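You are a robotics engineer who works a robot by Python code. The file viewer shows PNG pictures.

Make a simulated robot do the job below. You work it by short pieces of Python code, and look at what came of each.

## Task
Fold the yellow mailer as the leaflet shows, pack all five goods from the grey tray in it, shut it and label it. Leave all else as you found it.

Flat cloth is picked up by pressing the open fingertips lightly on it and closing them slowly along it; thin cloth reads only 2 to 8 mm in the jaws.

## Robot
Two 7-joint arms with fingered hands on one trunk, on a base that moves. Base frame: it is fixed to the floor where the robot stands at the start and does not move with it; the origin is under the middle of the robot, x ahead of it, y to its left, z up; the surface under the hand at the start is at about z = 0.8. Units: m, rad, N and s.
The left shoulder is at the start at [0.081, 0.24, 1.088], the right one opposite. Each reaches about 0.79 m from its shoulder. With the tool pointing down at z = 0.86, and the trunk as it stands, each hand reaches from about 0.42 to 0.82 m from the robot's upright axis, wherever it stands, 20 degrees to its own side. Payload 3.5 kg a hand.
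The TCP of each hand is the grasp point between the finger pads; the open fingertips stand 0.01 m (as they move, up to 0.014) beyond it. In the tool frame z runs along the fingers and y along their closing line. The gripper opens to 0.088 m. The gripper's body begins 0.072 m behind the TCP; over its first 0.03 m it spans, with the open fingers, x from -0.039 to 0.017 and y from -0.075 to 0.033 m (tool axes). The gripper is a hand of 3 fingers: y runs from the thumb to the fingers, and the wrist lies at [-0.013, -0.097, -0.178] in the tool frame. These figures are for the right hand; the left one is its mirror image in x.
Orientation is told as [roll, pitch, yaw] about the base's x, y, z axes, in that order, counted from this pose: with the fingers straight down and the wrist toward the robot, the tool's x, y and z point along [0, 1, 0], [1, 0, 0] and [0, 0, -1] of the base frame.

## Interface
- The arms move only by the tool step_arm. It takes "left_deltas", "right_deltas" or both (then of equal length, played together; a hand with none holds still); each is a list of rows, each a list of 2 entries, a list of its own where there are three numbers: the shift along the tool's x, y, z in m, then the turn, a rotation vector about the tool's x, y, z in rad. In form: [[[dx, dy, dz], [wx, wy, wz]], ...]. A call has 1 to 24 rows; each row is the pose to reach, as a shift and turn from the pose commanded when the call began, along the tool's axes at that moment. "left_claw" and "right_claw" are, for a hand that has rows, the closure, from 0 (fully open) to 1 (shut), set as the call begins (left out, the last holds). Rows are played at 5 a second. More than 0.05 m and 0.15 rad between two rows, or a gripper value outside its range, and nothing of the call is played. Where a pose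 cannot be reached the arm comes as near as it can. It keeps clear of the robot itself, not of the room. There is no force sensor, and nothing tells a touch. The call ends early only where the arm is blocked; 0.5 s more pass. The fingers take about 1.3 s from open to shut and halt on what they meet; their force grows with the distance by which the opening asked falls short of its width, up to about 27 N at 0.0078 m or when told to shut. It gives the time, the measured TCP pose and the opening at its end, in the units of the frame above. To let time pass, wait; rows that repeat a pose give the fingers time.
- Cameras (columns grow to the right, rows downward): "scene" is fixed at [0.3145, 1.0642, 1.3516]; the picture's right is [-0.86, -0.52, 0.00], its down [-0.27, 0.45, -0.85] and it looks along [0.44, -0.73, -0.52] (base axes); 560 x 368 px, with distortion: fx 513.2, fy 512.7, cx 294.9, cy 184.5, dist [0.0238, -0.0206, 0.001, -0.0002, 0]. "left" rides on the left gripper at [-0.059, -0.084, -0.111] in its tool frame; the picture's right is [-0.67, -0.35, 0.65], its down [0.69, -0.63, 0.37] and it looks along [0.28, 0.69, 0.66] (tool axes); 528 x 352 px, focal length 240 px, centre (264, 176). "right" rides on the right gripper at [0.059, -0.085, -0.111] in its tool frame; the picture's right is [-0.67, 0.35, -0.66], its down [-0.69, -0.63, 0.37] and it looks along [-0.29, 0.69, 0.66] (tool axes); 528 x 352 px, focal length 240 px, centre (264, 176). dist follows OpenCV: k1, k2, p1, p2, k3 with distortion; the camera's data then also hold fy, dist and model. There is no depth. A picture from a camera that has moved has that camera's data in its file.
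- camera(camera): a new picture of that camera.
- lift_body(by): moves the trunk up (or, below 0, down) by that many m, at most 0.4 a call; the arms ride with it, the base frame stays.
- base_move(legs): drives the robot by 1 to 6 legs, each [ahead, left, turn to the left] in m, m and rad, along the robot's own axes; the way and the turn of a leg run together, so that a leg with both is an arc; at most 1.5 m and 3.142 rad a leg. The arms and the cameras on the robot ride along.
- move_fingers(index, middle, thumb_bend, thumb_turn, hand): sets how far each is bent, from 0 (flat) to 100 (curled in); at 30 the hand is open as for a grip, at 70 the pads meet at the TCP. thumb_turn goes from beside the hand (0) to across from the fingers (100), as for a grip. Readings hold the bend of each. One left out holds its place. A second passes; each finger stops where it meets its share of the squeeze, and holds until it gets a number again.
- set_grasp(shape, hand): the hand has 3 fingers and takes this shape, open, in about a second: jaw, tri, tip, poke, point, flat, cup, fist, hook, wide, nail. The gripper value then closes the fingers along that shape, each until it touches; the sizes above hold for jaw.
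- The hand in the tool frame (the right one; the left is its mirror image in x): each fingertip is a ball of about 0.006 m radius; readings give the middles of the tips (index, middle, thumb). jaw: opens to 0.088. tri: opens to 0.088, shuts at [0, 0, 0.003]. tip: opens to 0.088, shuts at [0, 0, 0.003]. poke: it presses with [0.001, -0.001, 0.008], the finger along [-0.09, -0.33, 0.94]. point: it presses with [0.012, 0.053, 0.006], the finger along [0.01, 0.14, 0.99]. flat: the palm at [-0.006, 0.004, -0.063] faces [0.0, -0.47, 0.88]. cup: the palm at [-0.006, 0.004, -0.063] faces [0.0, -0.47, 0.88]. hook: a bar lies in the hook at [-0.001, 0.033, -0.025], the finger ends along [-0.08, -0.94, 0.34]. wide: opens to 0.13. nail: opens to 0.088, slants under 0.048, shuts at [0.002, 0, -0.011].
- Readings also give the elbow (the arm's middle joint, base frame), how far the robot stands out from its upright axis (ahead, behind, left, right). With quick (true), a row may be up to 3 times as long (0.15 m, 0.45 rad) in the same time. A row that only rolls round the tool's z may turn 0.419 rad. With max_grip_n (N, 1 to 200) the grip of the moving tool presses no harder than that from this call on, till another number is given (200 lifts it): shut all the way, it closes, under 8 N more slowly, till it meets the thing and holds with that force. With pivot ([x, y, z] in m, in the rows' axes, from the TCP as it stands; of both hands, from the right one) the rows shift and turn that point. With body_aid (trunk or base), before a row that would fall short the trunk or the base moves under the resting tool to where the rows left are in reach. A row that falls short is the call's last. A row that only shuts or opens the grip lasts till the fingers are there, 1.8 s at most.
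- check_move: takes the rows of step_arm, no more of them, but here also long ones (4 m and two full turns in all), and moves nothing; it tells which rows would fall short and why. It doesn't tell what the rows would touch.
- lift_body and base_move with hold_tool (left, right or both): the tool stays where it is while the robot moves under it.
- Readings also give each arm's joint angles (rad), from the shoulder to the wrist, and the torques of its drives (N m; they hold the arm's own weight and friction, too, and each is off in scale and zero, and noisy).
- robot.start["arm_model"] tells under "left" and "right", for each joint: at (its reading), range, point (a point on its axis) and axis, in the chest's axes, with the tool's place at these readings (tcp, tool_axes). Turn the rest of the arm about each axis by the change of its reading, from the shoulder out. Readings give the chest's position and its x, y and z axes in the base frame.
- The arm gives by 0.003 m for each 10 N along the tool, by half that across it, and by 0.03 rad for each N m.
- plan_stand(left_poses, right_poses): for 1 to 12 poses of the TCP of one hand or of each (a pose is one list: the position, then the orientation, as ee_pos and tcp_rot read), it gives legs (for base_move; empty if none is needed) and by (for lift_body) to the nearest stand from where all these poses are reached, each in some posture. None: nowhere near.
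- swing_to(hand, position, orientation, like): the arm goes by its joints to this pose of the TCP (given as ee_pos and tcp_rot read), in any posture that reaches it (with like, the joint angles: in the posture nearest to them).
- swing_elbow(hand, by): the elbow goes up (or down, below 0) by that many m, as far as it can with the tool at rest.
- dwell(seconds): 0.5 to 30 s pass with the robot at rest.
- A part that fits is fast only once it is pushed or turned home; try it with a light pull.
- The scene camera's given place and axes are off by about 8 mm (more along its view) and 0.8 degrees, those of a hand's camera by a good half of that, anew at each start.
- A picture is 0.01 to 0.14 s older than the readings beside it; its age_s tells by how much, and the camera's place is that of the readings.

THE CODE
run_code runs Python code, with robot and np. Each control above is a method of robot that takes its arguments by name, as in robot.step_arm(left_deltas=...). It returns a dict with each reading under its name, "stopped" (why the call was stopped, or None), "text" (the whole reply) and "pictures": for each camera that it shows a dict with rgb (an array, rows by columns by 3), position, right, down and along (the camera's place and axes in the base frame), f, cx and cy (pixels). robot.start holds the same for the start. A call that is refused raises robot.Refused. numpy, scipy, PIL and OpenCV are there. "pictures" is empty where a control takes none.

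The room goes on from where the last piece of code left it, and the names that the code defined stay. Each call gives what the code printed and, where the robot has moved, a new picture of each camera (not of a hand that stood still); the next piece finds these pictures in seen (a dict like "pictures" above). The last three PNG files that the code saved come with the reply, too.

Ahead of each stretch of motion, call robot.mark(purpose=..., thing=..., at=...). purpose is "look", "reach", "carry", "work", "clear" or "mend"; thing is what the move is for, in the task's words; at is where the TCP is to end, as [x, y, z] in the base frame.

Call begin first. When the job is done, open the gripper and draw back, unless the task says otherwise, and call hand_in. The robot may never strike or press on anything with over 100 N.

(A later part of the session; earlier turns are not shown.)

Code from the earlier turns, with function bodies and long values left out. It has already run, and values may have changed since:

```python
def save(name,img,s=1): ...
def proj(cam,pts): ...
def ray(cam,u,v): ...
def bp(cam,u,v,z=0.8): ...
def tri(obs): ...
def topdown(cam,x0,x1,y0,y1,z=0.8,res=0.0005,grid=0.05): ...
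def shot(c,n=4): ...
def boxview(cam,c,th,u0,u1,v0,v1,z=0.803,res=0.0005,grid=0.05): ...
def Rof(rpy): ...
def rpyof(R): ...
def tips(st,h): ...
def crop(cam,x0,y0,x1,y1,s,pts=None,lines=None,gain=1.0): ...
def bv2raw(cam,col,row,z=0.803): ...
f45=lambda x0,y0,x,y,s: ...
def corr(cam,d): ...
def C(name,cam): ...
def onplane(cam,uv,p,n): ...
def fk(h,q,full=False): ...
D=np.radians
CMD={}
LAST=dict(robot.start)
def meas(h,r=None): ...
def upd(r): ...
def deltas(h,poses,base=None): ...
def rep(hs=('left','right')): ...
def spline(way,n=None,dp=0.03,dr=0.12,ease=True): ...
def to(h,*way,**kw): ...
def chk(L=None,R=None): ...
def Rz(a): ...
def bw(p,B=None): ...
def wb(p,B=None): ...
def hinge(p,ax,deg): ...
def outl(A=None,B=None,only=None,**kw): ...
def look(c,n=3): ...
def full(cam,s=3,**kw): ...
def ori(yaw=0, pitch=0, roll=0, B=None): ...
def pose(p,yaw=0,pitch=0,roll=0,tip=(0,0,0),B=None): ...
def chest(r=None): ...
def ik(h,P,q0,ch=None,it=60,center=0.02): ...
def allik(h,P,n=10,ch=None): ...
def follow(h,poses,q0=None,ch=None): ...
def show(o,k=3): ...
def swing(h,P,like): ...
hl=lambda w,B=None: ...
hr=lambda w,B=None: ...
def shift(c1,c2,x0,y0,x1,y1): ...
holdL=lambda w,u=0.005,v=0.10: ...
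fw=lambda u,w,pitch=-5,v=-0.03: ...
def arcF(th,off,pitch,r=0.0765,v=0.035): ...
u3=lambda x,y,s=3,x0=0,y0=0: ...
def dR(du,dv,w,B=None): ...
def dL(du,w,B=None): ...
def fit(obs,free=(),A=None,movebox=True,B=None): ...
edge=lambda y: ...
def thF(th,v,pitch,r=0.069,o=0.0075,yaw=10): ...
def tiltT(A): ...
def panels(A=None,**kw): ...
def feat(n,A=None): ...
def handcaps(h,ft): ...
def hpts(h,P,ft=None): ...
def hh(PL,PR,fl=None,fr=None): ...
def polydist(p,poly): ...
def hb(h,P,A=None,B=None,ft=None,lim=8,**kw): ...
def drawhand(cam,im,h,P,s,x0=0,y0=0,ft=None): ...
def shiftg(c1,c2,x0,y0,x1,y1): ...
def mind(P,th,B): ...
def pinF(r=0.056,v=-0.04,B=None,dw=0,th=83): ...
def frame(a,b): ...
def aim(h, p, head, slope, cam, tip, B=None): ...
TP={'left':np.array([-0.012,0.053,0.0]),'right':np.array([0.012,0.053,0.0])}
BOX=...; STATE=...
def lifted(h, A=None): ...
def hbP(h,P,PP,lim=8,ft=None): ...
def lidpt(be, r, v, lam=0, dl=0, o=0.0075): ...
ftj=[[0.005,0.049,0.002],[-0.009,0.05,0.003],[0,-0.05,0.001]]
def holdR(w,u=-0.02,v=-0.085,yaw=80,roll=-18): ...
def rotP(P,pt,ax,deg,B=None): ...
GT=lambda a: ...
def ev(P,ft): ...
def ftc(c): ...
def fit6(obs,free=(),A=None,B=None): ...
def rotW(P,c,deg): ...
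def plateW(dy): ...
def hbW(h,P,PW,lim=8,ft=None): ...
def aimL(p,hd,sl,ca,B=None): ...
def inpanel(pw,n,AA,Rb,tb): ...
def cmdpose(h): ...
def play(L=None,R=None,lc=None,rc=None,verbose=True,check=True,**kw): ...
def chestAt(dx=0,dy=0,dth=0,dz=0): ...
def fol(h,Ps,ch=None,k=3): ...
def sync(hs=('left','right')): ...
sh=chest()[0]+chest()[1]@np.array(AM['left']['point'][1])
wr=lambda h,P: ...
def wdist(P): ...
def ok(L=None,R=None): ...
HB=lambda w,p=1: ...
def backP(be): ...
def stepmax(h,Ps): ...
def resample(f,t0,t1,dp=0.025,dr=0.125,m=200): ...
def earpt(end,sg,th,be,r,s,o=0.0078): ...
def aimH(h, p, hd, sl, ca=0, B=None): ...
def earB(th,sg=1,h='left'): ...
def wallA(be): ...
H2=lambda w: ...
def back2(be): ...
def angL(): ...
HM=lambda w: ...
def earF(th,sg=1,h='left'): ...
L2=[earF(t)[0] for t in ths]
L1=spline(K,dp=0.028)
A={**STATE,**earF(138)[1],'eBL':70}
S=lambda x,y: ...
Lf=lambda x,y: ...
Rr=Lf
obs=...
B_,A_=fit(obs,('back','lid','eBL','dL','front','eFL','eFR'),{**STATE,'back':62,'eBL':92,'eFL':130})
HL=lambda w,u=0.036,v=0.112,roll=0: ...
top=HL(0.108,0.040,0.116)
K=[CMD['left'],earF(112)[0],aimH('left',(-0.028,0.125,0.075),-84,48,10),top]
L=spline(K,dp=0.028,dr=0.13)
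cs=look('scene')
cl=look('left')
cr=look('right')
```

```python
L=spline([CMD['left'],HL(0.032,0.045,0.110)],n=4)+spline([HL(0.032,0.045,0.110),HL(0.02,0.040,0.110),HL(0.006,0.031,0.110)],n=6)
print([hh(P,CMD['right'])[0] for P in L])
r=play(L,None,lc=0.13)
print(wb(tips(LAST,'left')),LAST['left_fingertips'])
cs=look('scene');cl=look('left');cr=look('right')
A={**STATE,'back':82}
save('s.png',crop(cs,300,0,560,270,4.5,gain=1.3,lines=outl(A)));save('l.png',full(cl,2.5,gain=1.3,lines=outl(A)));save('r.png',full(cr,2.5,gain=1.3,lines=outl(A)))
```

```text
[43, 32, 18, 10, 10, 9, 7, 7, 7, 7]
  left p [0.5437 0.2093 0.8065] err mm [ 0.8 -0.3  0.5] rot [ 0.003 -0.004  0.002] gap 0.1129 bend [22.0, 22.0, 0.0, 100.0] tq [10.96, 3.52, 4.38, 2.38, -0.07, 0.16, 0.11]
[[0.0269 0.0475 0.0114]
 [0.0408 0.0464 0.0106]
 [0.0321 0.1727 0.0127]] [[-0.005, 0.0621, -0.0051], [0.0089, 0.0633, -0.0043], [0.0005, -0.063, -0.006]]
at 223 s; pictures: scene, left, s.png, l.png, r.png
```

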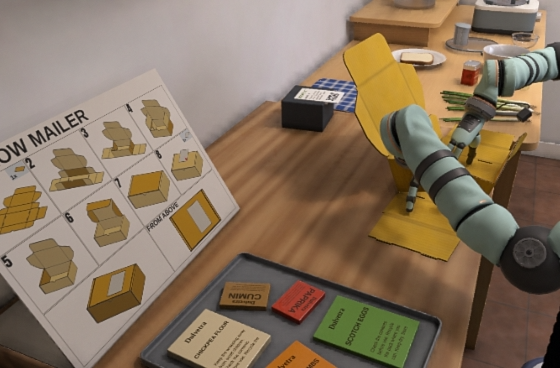

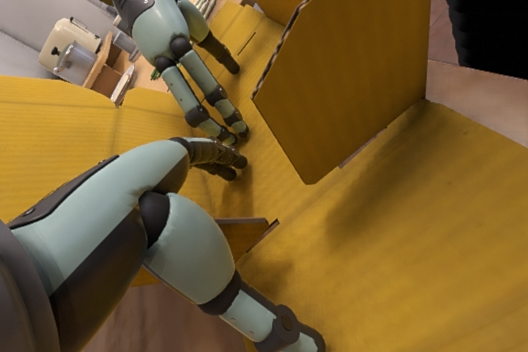

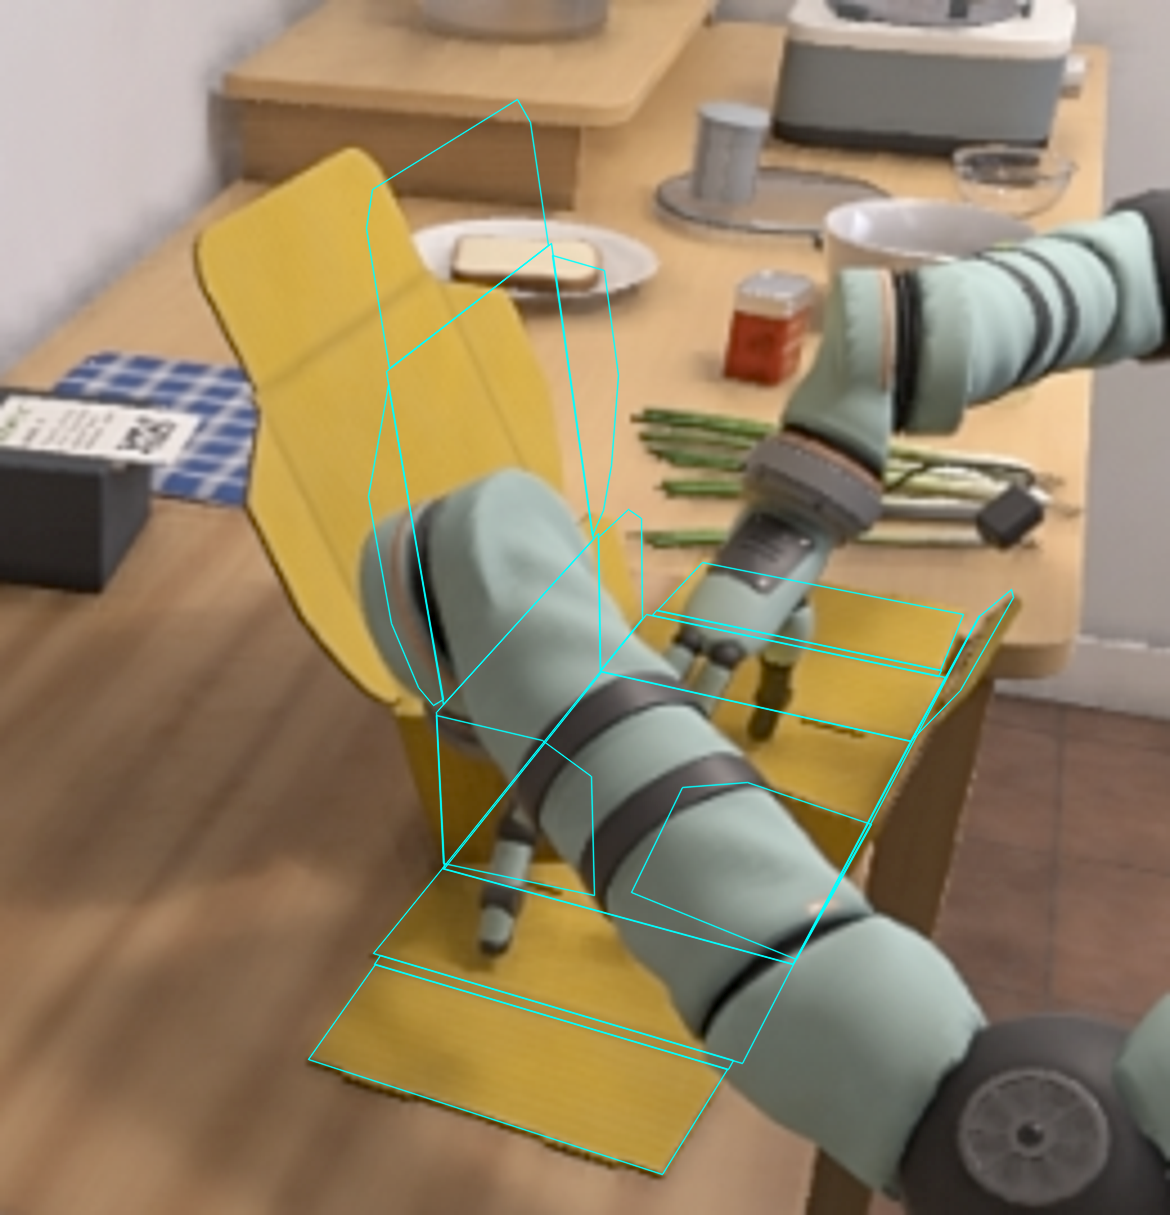

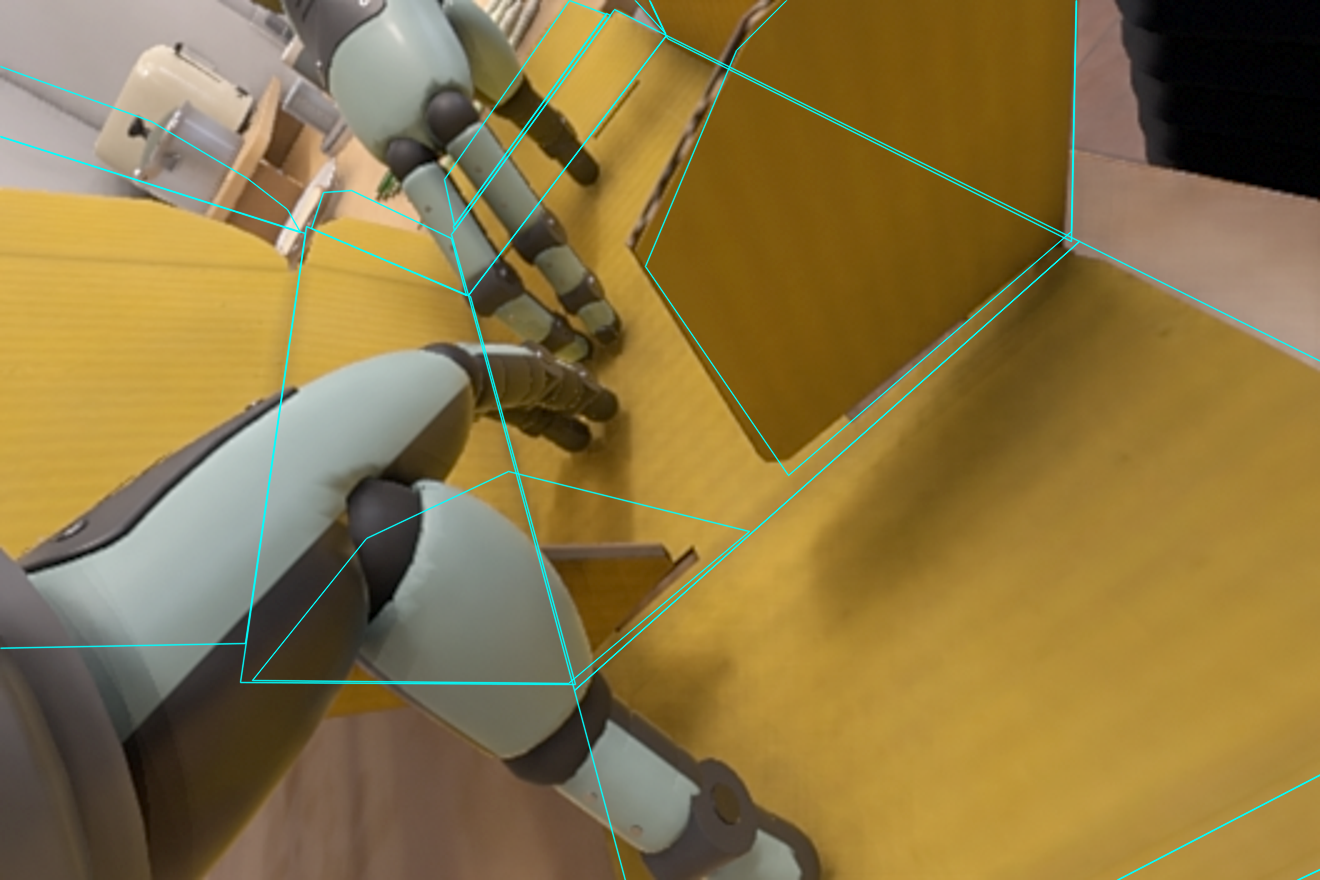

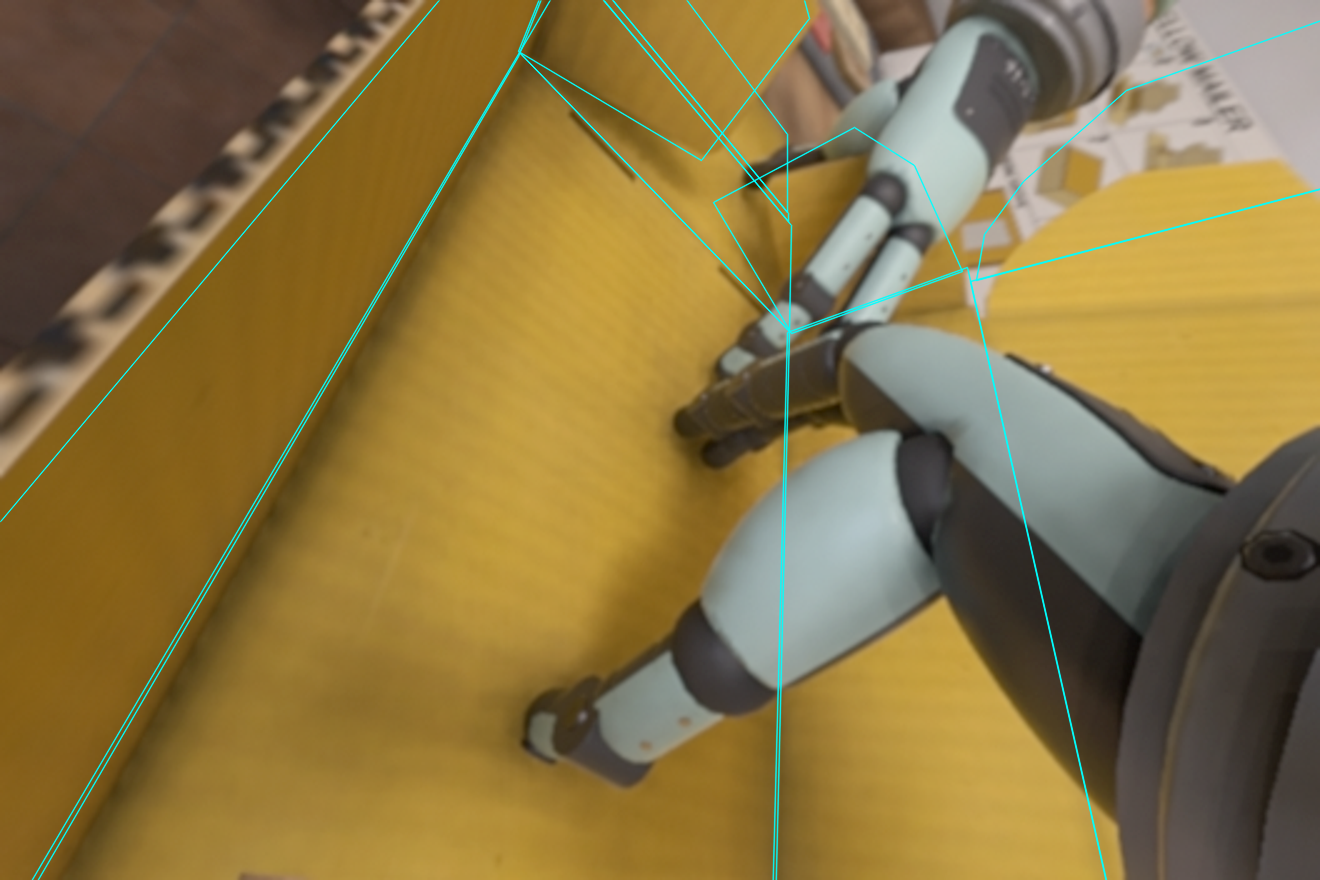

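```python
for n,uv in dict(jar=(524,88),tin=(470,85),bowl=(503,72),onionNear=(441,120),onionNearEnd=(533,121),onionFar=(441,92),counterCorner=(540,143),towel=(415,122)).items(): print(n,np.round(bp(cs,*uv,z=0.8),3))
TP['right']=TP['left']*[-1,1,1];ftP=np.array([[-0.0115,0.052,0.001],[0.0079,-0.0059,-0.049],[-0.015,0.0257,-0.0225]])*[-1,1,1]
shR=np.array([0.0818,0.0882,1.0945])+chest()[1]@((chest()[1].T@(sh-chest()[0]))*[1,-1,1]);print(shR)
wdR=lambda P:float(np.linalg.norm(wr('right',P)-shR))
STATE['back']=82
def earB(th,sg=1,h='left'):
    be=STATE['back']+3*np.cos(D(th))*np.clip(th/60,0,1)
    o=np.interp(th,[-20,0,35],[0.016,0.014,0.0078]);s=np.interp(th,[0,40,100],[0.058,0.056,0.054])
    return aimH(h,earpt('B',sg,th,be,0.038,s,o),-sg*np.interp(th,[0,60,145],[78,74,62]),np.interp(th,[0,60,145],[20,24,32]),np.interp(th,[0,90],[25,15])),{'back':be,'eB'+'RL'[sg>0]:max(th,0)}
def earF(th,sg=1,h='left'):
    be=STATE['front']+3*np.cos(D(th))*np.clip(th/60,0,1)
    o=np.interp(th,[0,35],[0.011,0.0078])
    return aimH(h,earpt('F',sg,th,be,0.042,0.055,o),-sg*np.interp(th,[0,60,145],[72,74,88]),np.interp(th,[0,145],[25,42]),15),{'front':be,'eF'+'RL'[sg>0]:max(th,-8)}
for f in (earB,earF):
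  for th in (-15,0,30,60,100,140):
    P,A=f(th,-1,'right');print(th,np.round(wb(P[0]+P[1]@TP['right']),3),round(wdR(P),3),np.round(wr('right',P),2),hb('right',P,{**STATE,**A},ft=ftP,lim=4),hh(CMD['left'],P,fr=ftP)[0])
```

```text
jar [ 0.48  -0.538  0.8  ]
tin [ 0.627 -0.489  0.8  ]
bowl [ 0.566 -0.66   0.8  ]
onionNear [ 0.624 -0.189  0.8  ]
onionNearEnd [ 0.416 -0.296  0.8  ]
onionFar [ 0.685 -0.389  0.8  ]
counterCorner [ 0.38  -0.169  0.8  ]
towel [ 0.678 -0.144  0.8  ]
[ 0.16   -0.1444  1.0882]
-15 [ 0.112 -0.162  0.035] 0.465 [ 0.58 -0.27  0.93] {} 203
0 [ 0.096 -0.168  0.038] 0.452 [ 0.56 -0.28  0.93] {} 204
30 [ 0.061 -0.163  0.042] 0.408 [ 0.52 -0.27  0.94] {'eBR:ix3': 2} 193
60 [ 0.038 -0.144  0.045] 0.372 [ 0.49 -0.25  0.95] {'eBR:ix3': 1} 174
100 [ 0.029 -0.108  0.048] 0.333 [ 0.47 -0.2   0.97] {'eBR:ix3': 1} 139
140 [ 0.044 -0.074  0.047] 0.326 [ 0.47 -0.15  0.98] {'eBR:ix2': 4, 'eBR:ix3': 1} 104
-15 [-0.112 -0.16   0.037] 0.252 [ 0.34 -0.26  0.95] {'eFR:ix1': -2, 'eFR:ix2': -4, 'eFR:ix3': 3} 237
0 [-0.098 -0.165  0.04 ] 0.262 [ 0.35 -0.26  0.95] {'eFR:ix1': 2, 'eFR:ix2': -7, 'eFR:ix3': -3} 234
30 [-0.067 -0.162  0.047] 0.278 [ 0.39 -0.25  0.97] {'eFR:ix2': -1, 'eFR:ix3': 0} 217
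60 [-0.044 -0.144  0.052] 0.287 [ 0.42 -0.23  0.99] {'eFR:ix2': 3, 'eFR:ix3': 1} 193
100 [-0.034 -0.108  0.057] 0.303 [ 0.45 -0.19  1.01] {'eFR:ix3': 1} 157
140 [-0.049 -0.073  0.054] 0.303 [ 0.45 -0.14  1.02] {'eFR:ix3': 1} 132
at 223 s; pictures: none, as the robot has not moved
```

```python
robot.mark(purpose='reach',thing='right ears of the yellow mailer',at=[float(x) for x in CMD['right'][0]])
C0=dict(CMD)
r=upd(robot.base_move(legs=[[-0.053,0.006,-0.244]],hold_tool='both'));print(r['stopped'],LAST['robot x, y, heading'],[l for l in r['text'].split('\n') if 'short' in l or 'bump' in l]);rep()
for h in CMD: print(h,np.round(cmdpose(h)[0]-tips(LAST,h),4).mean(0))
print(LAST['left_elbow'],LAST['right_elbow'],LAST['left_joint angles'],LAST['right_joint angles'])
def shoulders():
    x,y,th=LAST['robot x, y, heading'];cp,cR=chest();return cp+cR@SHL,cp+cR@(SHL*[1,-1,1])
SHL=np.array([0.0,0.24,0.0]);c0=np.array(robot.start['chest position']);R0=np.array(robot.start['chest axes']).T;SHL=R0.T@(np.array([0.081,0.24,1.088])-c0);sh,shR=shoulders();print(SHL,sh,shR)
cs=look('scene');save('s.png',crop(cs,300,0,560,270,4.5,gain=1.3,lines=outl({**STATE,'back':67})))
```

```text
None [-0.0076, 0.0881, -0.105] []
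  left p [0.5412 0.2113 0.8049] err mm [-1.7  1.7 -1.1] rot [-0.003 -0.01   0.005] gap 0.114 bend [22.0, 22.0, 0.0, 100.0] tq [11.28, 6.25, 5.09, 2.23, 0.19, 0.15, 0.09]
  right p [0.5117 0.0696 0.8112] err mm [-0.9  0.6  5.2] rot [ 0.001 -0.006  0.005] gap 0.0786 bend [30.0, 29.0, 37.0, 98.0] tq [6.28, 1.75, 1.71, 1.94, 0.28, -0.1, -0.1]
left [ 0.0008 -0.0003  0.0006]
right [0.0018 0.0004 0.0004]
[0.3108, 0.4488, 0.917] [0.3133, -0.2603, 0.966] [0.815, 0.693, -0.333, 1.557, 1.929, -1.796, -0.344] [1.199, 0.546, -0.967, 1.606, 1.501, -1.213, 0.087]
[0.0463 0.2398 0.0032] [0.0988 0.3191 1.0879] [ 0.0495 -0.158   1.088 ]
at 227 s; pictures: scene, right, s.png
```

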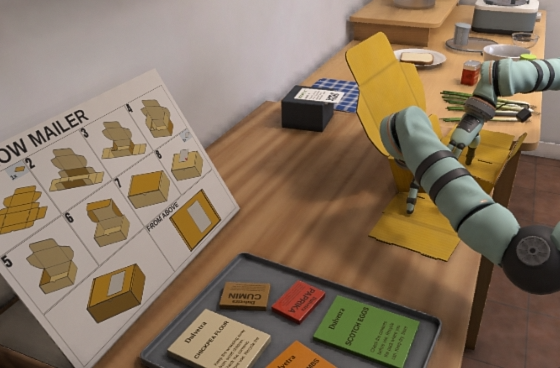

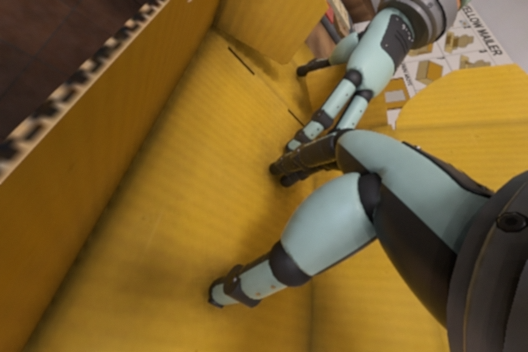

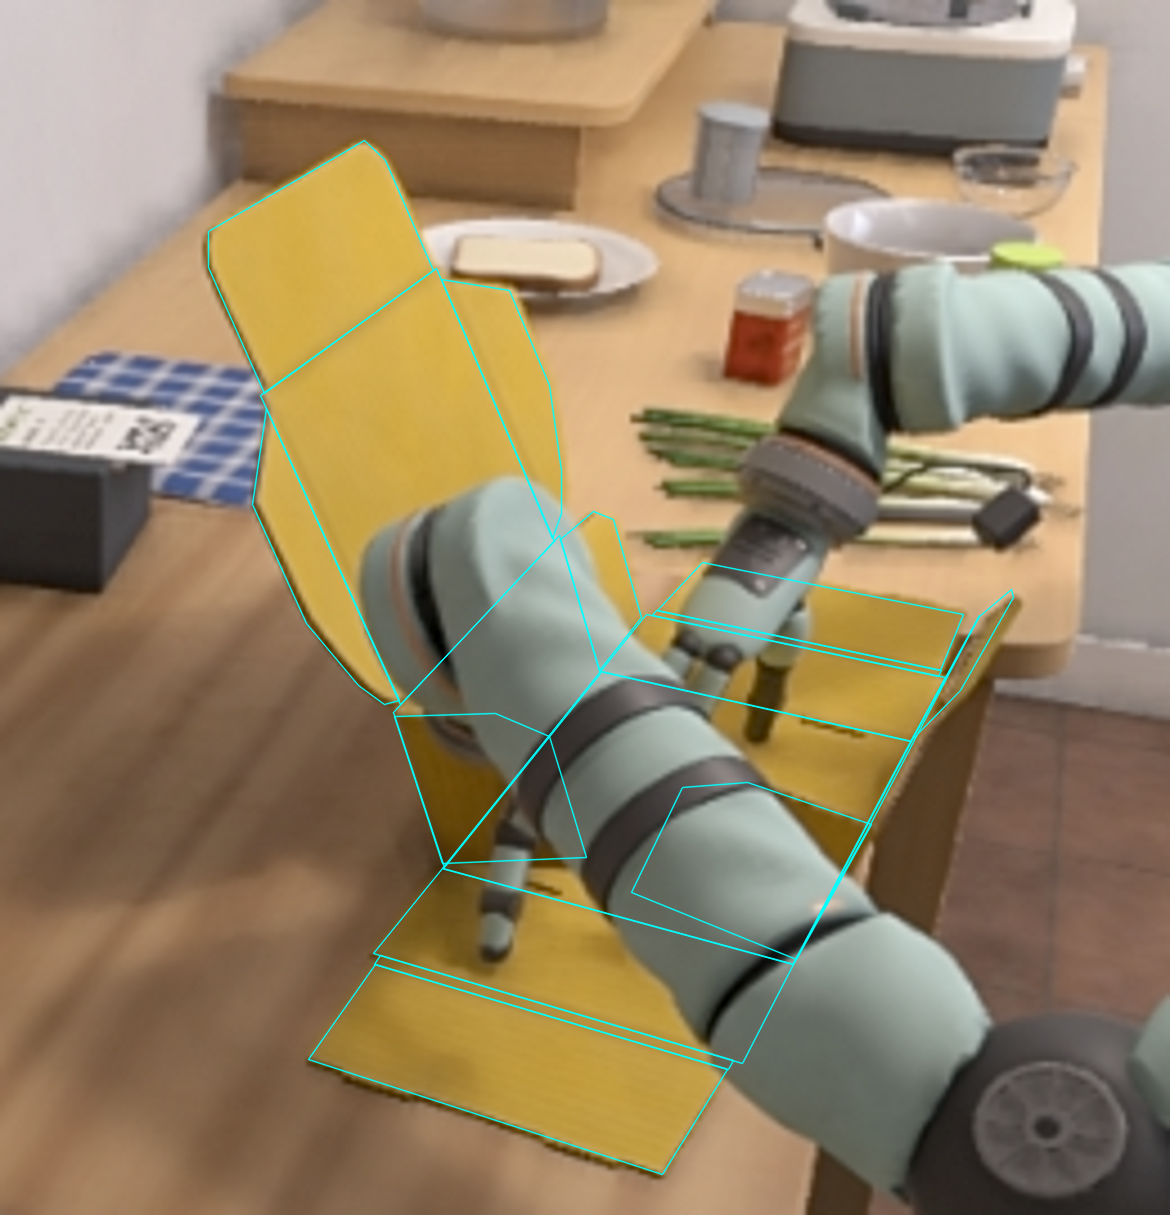

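```python
sync()
PR=CMD['right'];pr=wb(PR[0]);print(pr)
W=lambda du,dv,w,yaw=72:pose((pr[0]+du,pr[1]+dv,w),yaw,1,-5)
R1=spline([PR,W(-0.006,0,0.022),W(-0.055,-0.004,0.022)],n=4)+spline([W(-0.055,-0.004,0.022),W(-0.084,-0.004,0.022)],n=4)
via=aimH('right',(-0.012,-0.150,0.125),80,48,20)
R2=spline([R1[-1],W(-0.066,-0.008,0.05),W(-0.045,-0.045,0.115),via],dp=0.03,dr=0.13)
print(len(R2),ok(None,R1+R2),[hb('right',P,{**STATE,'back':67},B=[0.497,0.101,D(-6)],ft=ftj,lim=4) for P in R2],min(hh(CMD['left'],P)[0] for P in R1+R2))
robot.mark(purpose='work',thing='yellow mailer',at=[float(x) for x in R1[-1][0]])
r=play(None,R1)
robot.mark(purpose='reach',thing='back right ear of the yellow mailer',at=[float(x) for x in via[0]])
r=play(None,R2)
r=upd(robot.set_grasp(shape='point',hand='right'));rep()
cs=look('scene');cl=look('left');cr=look('right')
save('s.png',crop(cs,300,0,560,270,4.5,gain=1.3));save('l.png',full(cl,2.5,gain=1.3));save('r.png',full(cr,2.5,gain=1.3))
```

```text
[ 0.0002 -0.0301  0.0112]
15 OK [{}, {}, {}, {}, {}, {}, {}, {}, {}, {}, {}, {}, {}, {}, {}] 16
  right p [0.4294 0.0656 0.8215] err mm [ 1.7 -0.2 -0.5] rot [-0.004 -0.005 -0.002] gap 0.0797 bend [30.0, 30.0, 37.0, 100.0] tq [6.88, 1.8, 4.17, 3.44, 0.29, 0.34, -0.1]
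  right p [ 0.4603 -0.0799  0.9374] err mm [ 1.6  1.9 -1.8] rot [-0.     0.002 -0.002] gap 0.0811 bend [30.0, 30.0, 34.0, 97.0] tq [8.01, 3.6, 4.82, 1.15, 0.3, 0.28, -0.1]
  left p [0.5415 0.2111 0.8061] err mm [ 0.3 -0.2  1.2] rot [-0.     0.002  0.002] gap 0.1158 bend [22.0, 22.0, 0.0, 100.0] tq [11.46, 5.79, 4.93, 2.48, 0.24, 0.22, 0.12]
  right p [ 0.4602 -0.0799  0.9374] err mm [ 1.5  1.9 -1.8] rot [-0.001  0.001  0.002] gap 0.0 bend [27.0, 98.0, 99.0, 62.0] tq [7.79, 4.06, 4.93, 1.05, 0.32, 0.29, -0.12]
at 237 s; pictures: scene, right, left, s.png, l.png, r.png
```

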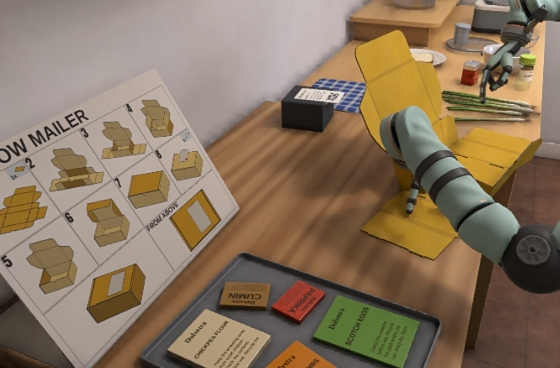

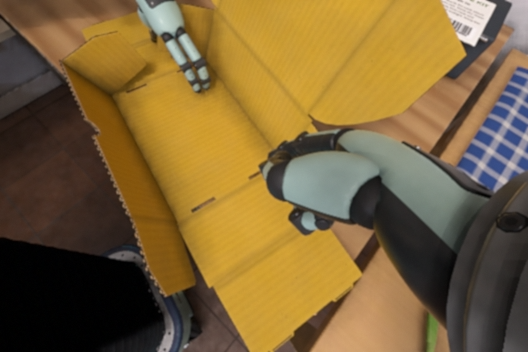

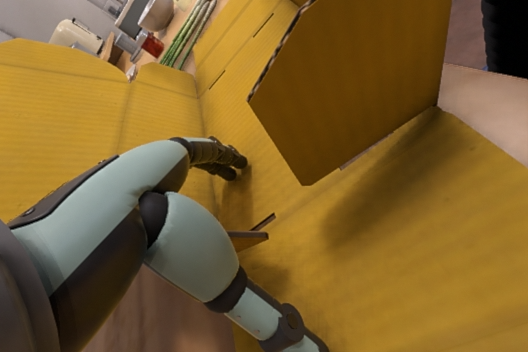

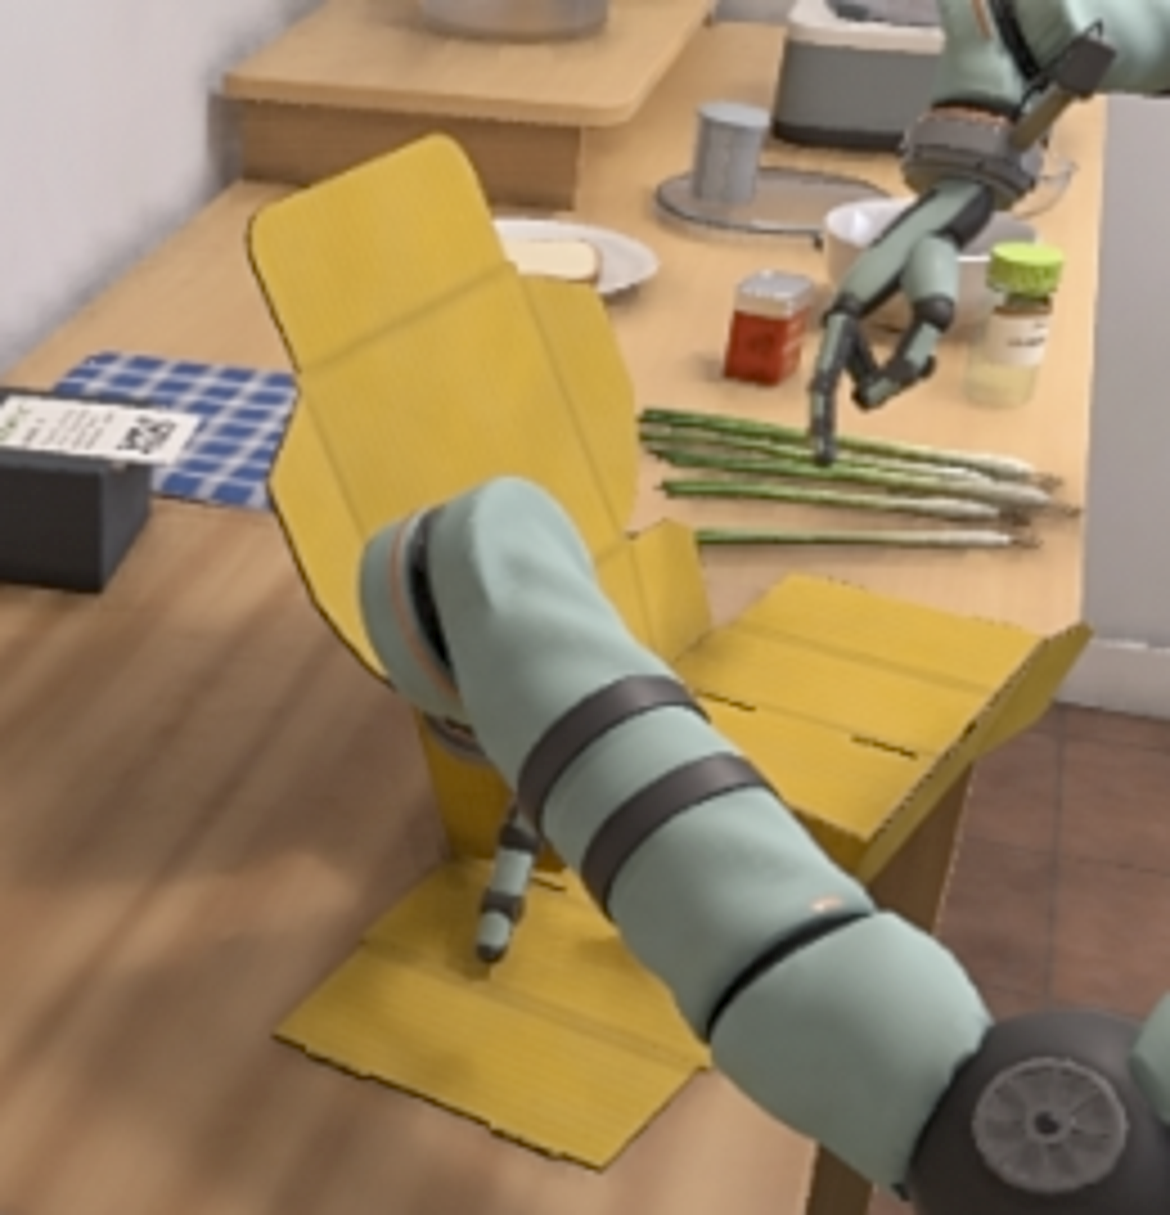

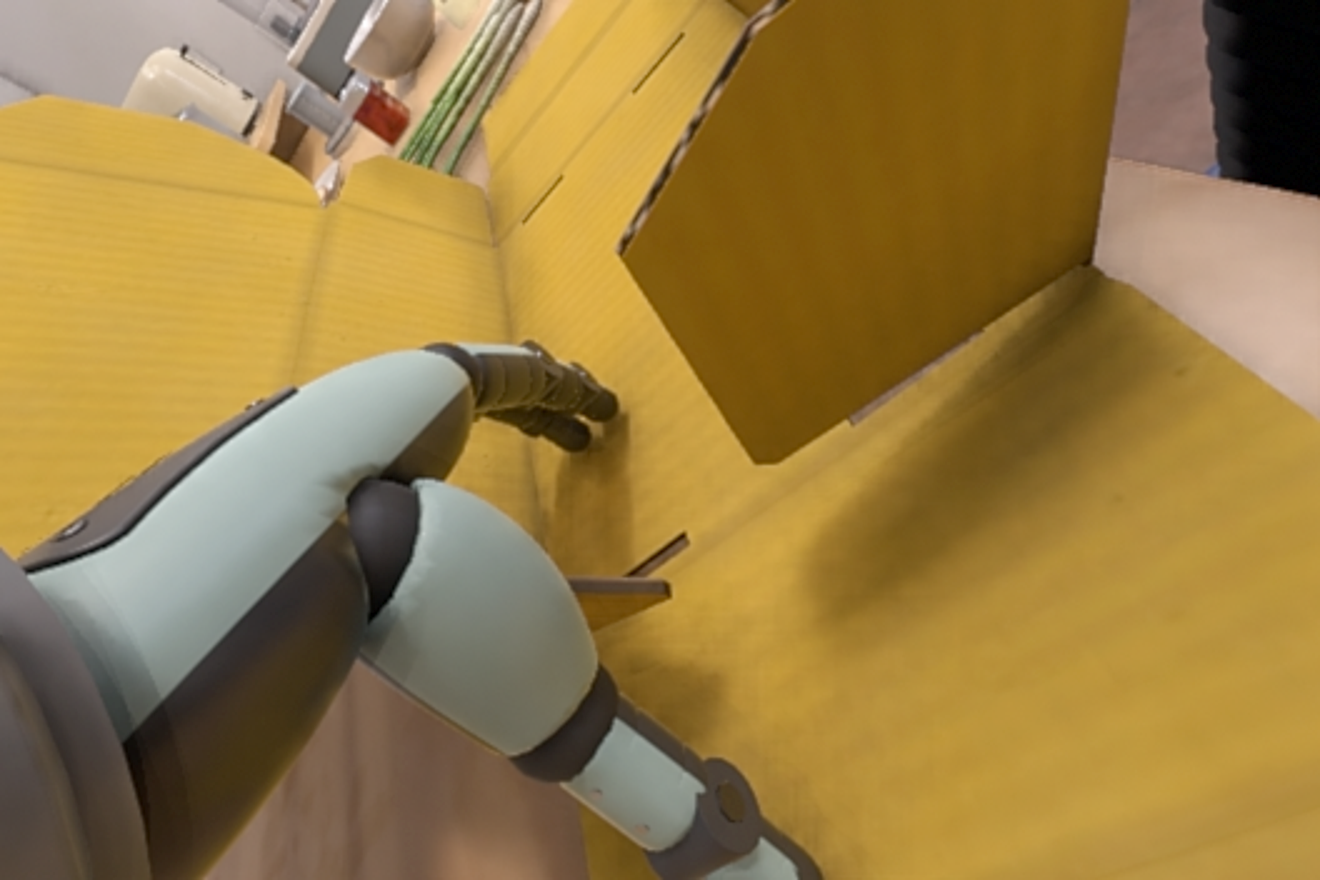

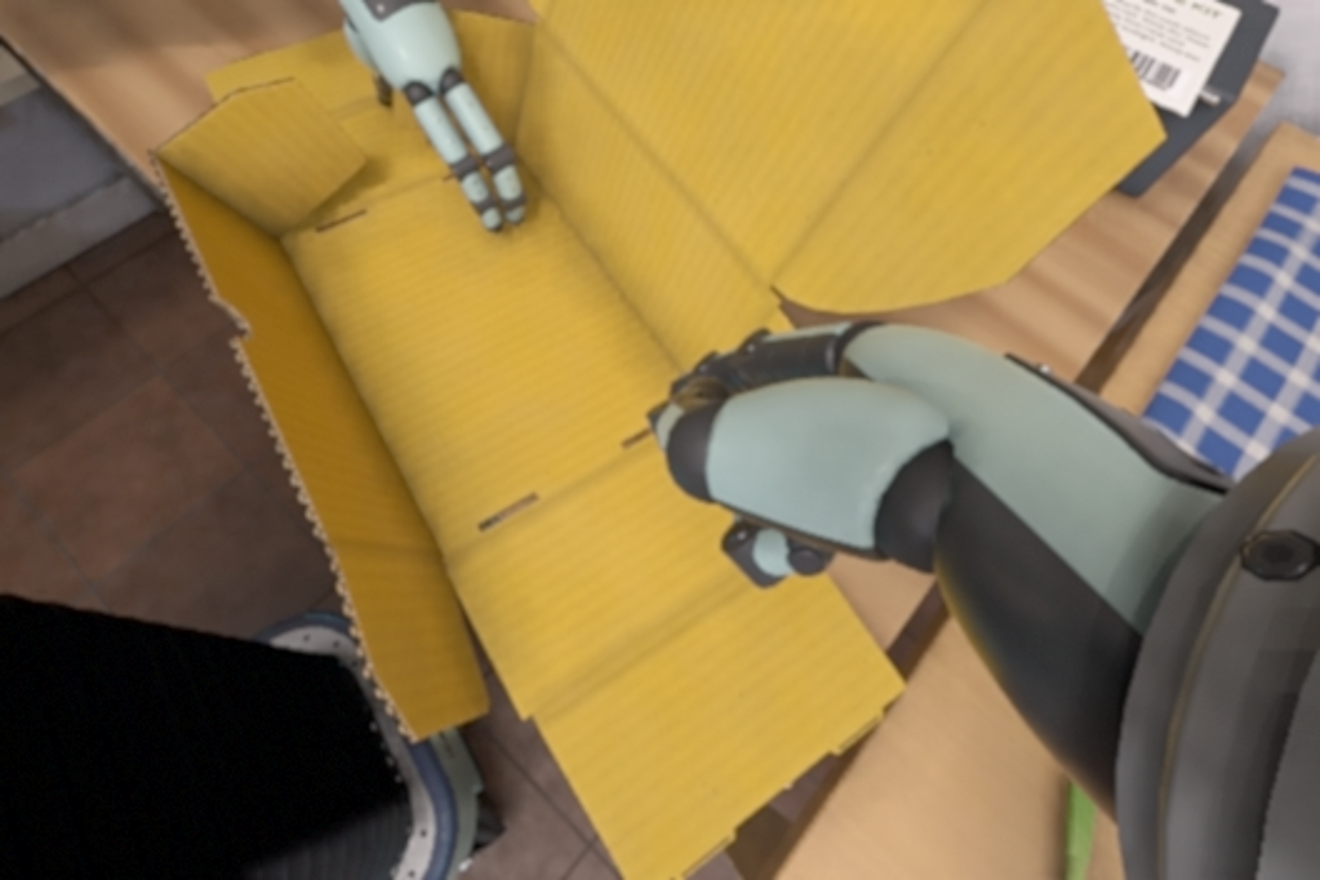

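```python
S=lambda x,y:u3(x,y,4.5,300,0);Lf=lambda x,y:u3(x,y,2.5);Rr=Lf
obs=[(cs,'B1R',S(756,708)),(cs,'F1R',S(851,739)),(cs,'F2R',S(917,756)),(cs,('iL',1),S(275,1033)),(cs,('iL',2),S(602,1169)),(cs,('iR',1),S(793,574)),(cs,('lid',3),S(299,376)),(cs,('lid',2),S(513,261)),(cs,('dL',4),S(269,482)),(cs,('dR',4),S(595,285)),(cs,('eFR',2),S(1088,624)),(cs,('eBR',2),S(694,530)),(cs,('front',3),S(868,838)),
(cl,'B1L',Lf(686,537)),(cl,'F1L',Lf(851,421)),(cl,'B2R',Lf(523,222)),(cl,'B1R',Lf(562,176)),(cl,'F1R',Lf(634,92)),(cl,'F2R',Lf(683,34)),(cl,('eFL',2),Lf(621,254)),(cl,('eBL',1),Lf(670,590)),
(cr,'F1R',Rr(537,496)),(cr,'F2R',Rr(479,527)),(cr,'B1R',Rr(623,446)),(cr,'F1L',Rr(367,211)),(cr,'F2L',Rr(317,230)),(cr,('iR',1),Rr(906,686)),(cr,('sR',2),Rr(523,720)),(cr,('dR',4),Rr(1165,135)),(cr,('lid',1),Rr(773,286)),(cr,('eFR',2),Rr(414,738)),(cr,('eFL',2),Rr(293,78))]
B_,A_=fit(obs,('back','lid','eBL','dL','front','eFL','eFR','eBR','dR','sR'),{**STATE,'back':70},B=[0.497,0.101,D(-7)])
for n,uv in dict(tabR1=(1262,62),tabR2=(1078,388),tabR3=(885,650),nb1=(1283,125),nb2=(1145,415),nb3=(950,620),nb4=(778,876)).items(): print(n,np.round(bp(cr,*Rr(*uv),z=0.8),3),np.round(bp(cr,*Rr(*uv),z=0.78),3))
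r=upd(robot.camera(camera='right'));print(LAST['right_fingertips'],LAST['right_bend'],wb(tips(LAST,'left'),B_))
```

```text
box [0.4993 0.0998] -7.3 {'back': np.float64(66.9), 'lid': np.float64(-4.3), 'eBL': np.float64(70.6), 'dL': np.float64(12.8), 'front': np.float64(73.9), 'eFL': np.float64(81.2), 'eFR': np.float64(-9.5), 'eBR': np.float64(3.5), 'dR': np.float64(-4.1), 'sR': np.float64(1.1)} res [-1.1  0.1 -0.4 -0.6 -0.7 -0.2 -0.9 -0.7 -1.  -1.  -0.6 -1.  -0.4 -0.1  0.4 -0.2  0.   0.1 -1.8  1.   0.5  0.8 -0.2 -1.2 -0.7  0.2 -0.2 -0.1 -1.6 -1.6 -1.1
  0.3 -0.6 -0.3 -1.2 -0.3 -0.8 -0.7  1.6 -0.3 -1.   0.1  0.2 -0.3  0.6  0.3 -0.3  0.3  1.1  0.8  1.   1.4 -0.9 -0.3 -0.  -2.7 -4.5  1.9 -1.   1.1  0.3 -0.3
  1.4  1.9]
tabR1 [ 1.097 -0.07   0.8  ] [ 1.143 -0.067  0.78 ]
tabR2 [ 0.734 -0.144  0.8  ] [ 0.754 -0.146  0.78 ]
tabR3 [ 0.541 -0.166  0.8  ] [ 0.548 -0.17   0.78 ]
nb1 [ 1.043 -0.115  0.8  ] [ 1.084 -0.115  0.78 ]
nb2 [ 0.75  -0.178  0.8  ] [ 0.771 -0.183  0.78 ]
nb3 [ 0.576 -0.177  0.8  ] [ 0.585 -0.182  0.78 ]
nb4 [ 0.441 -0.195  0.8  ] [ 0.442 -0.202  0.78 ]
[[0.0119, 0.0543, -0.0012], [-0.0077, -0.0059, -0.0456], [0.0158, 0.0295, -0.0232]] [27.0, 98.0, 99.0, 62.0] [[0.0308 0.0535 0.0113]
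 [0.0447 0.0542 0.0107]
 [0.0196 0.1807 0.0123]]
at 237 s; pictures: none, as the robot has not moved
```

```python
BOX[:]=list(B_);STATE.update(back=78,lid=-5,dL=12,front=74,eBL=72,eFL=81,eFR=-9,eBR=2,dR=-3)
TP['right']=np.array([0.012,0.0535,-0.0005]);ftP=np.array(LAST['right_fingertips'])
print(wb(CMD['left'][0]))
L=spline([CMD['left'],HL(0.006,0.037,0.116),HL(-0.002,0.036,0.116)],n=5)
K=[CMD['right'],aimH('right',(0.05,-0.205,0.085),78,32,22),aimH('right',(0.108,-0.208,0.048),78,20,25),earB(-18,-1,'right')[0]]
R=spline(K,dp=0.028)
for be in (67,80): print([hb('right',P,{**STATE,'back':be},lim=3) for P in R])
print(ok(L,R+[earB(t,-1,'right')[0] for t in range(0,141,20)]),np.round(wr('right',R[-1]),3),wdR(R[-1]))
robot.mark(purpose='reach',thing='back right ear of the yellow mailer',at=[float(x) for x in R[-1][0]])
r=play(L,R,lc=0.03);print(wb(tips(LAST,'left')),LAST['right_elbow'])
cs=look('scene');cl=look('left');cr=look('right')
save('s.png',crop(cs,300,0,560,270,4.5,gain=1.3,lines=outl(STATE)));save('l.png',full(cl,2.5,gain=1.3,lines=outl(STATE)));save('r.png',full(cr,2.5,gain=1.3,lines=outl(STATE)))
```

```text
[0.0274 0.1159 0.0049]
[{}, {}, {}, {}, {}, {}, {}, {}, {'eBR:th3': 3}]
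[{}, {}, {}, {}, {}, {}, {}, {}, {}]
OK [ 0.524 -0.277  0.925] 0.5159156909558612
  left p [0.551  0.2105 0.7984] err mm [1.2 0.2 0.4] rot [ 0.    -0.004  0.003] gap 0.1258 bend [15.0, 17.0, 0.0, 100.0] tq [11.24, 5.72, 4.98, 2.66, 0.24, 0.24, 0.1]
  right p [ 0.5509 -0.1021  0.8244] err mm [1.3 0.6 0.9] rot [-0.001  0.002 -0.001] gap 0.0 bend [29.0, 100.0, 99.0, 88.0] tq [8.21, 4.7, 4.06, 3.99, 0.45, 0.32, -0.13]
[[0.0328 0.0484 0.008 ]
 [0.0463 0.0472 0.0083]
 [0.0363 0.1861 0.0095]] [0.2452, -0.3483, 0.9559]
at 239 s; pictures: scene, right, left, s.png, l.png, r.png
```

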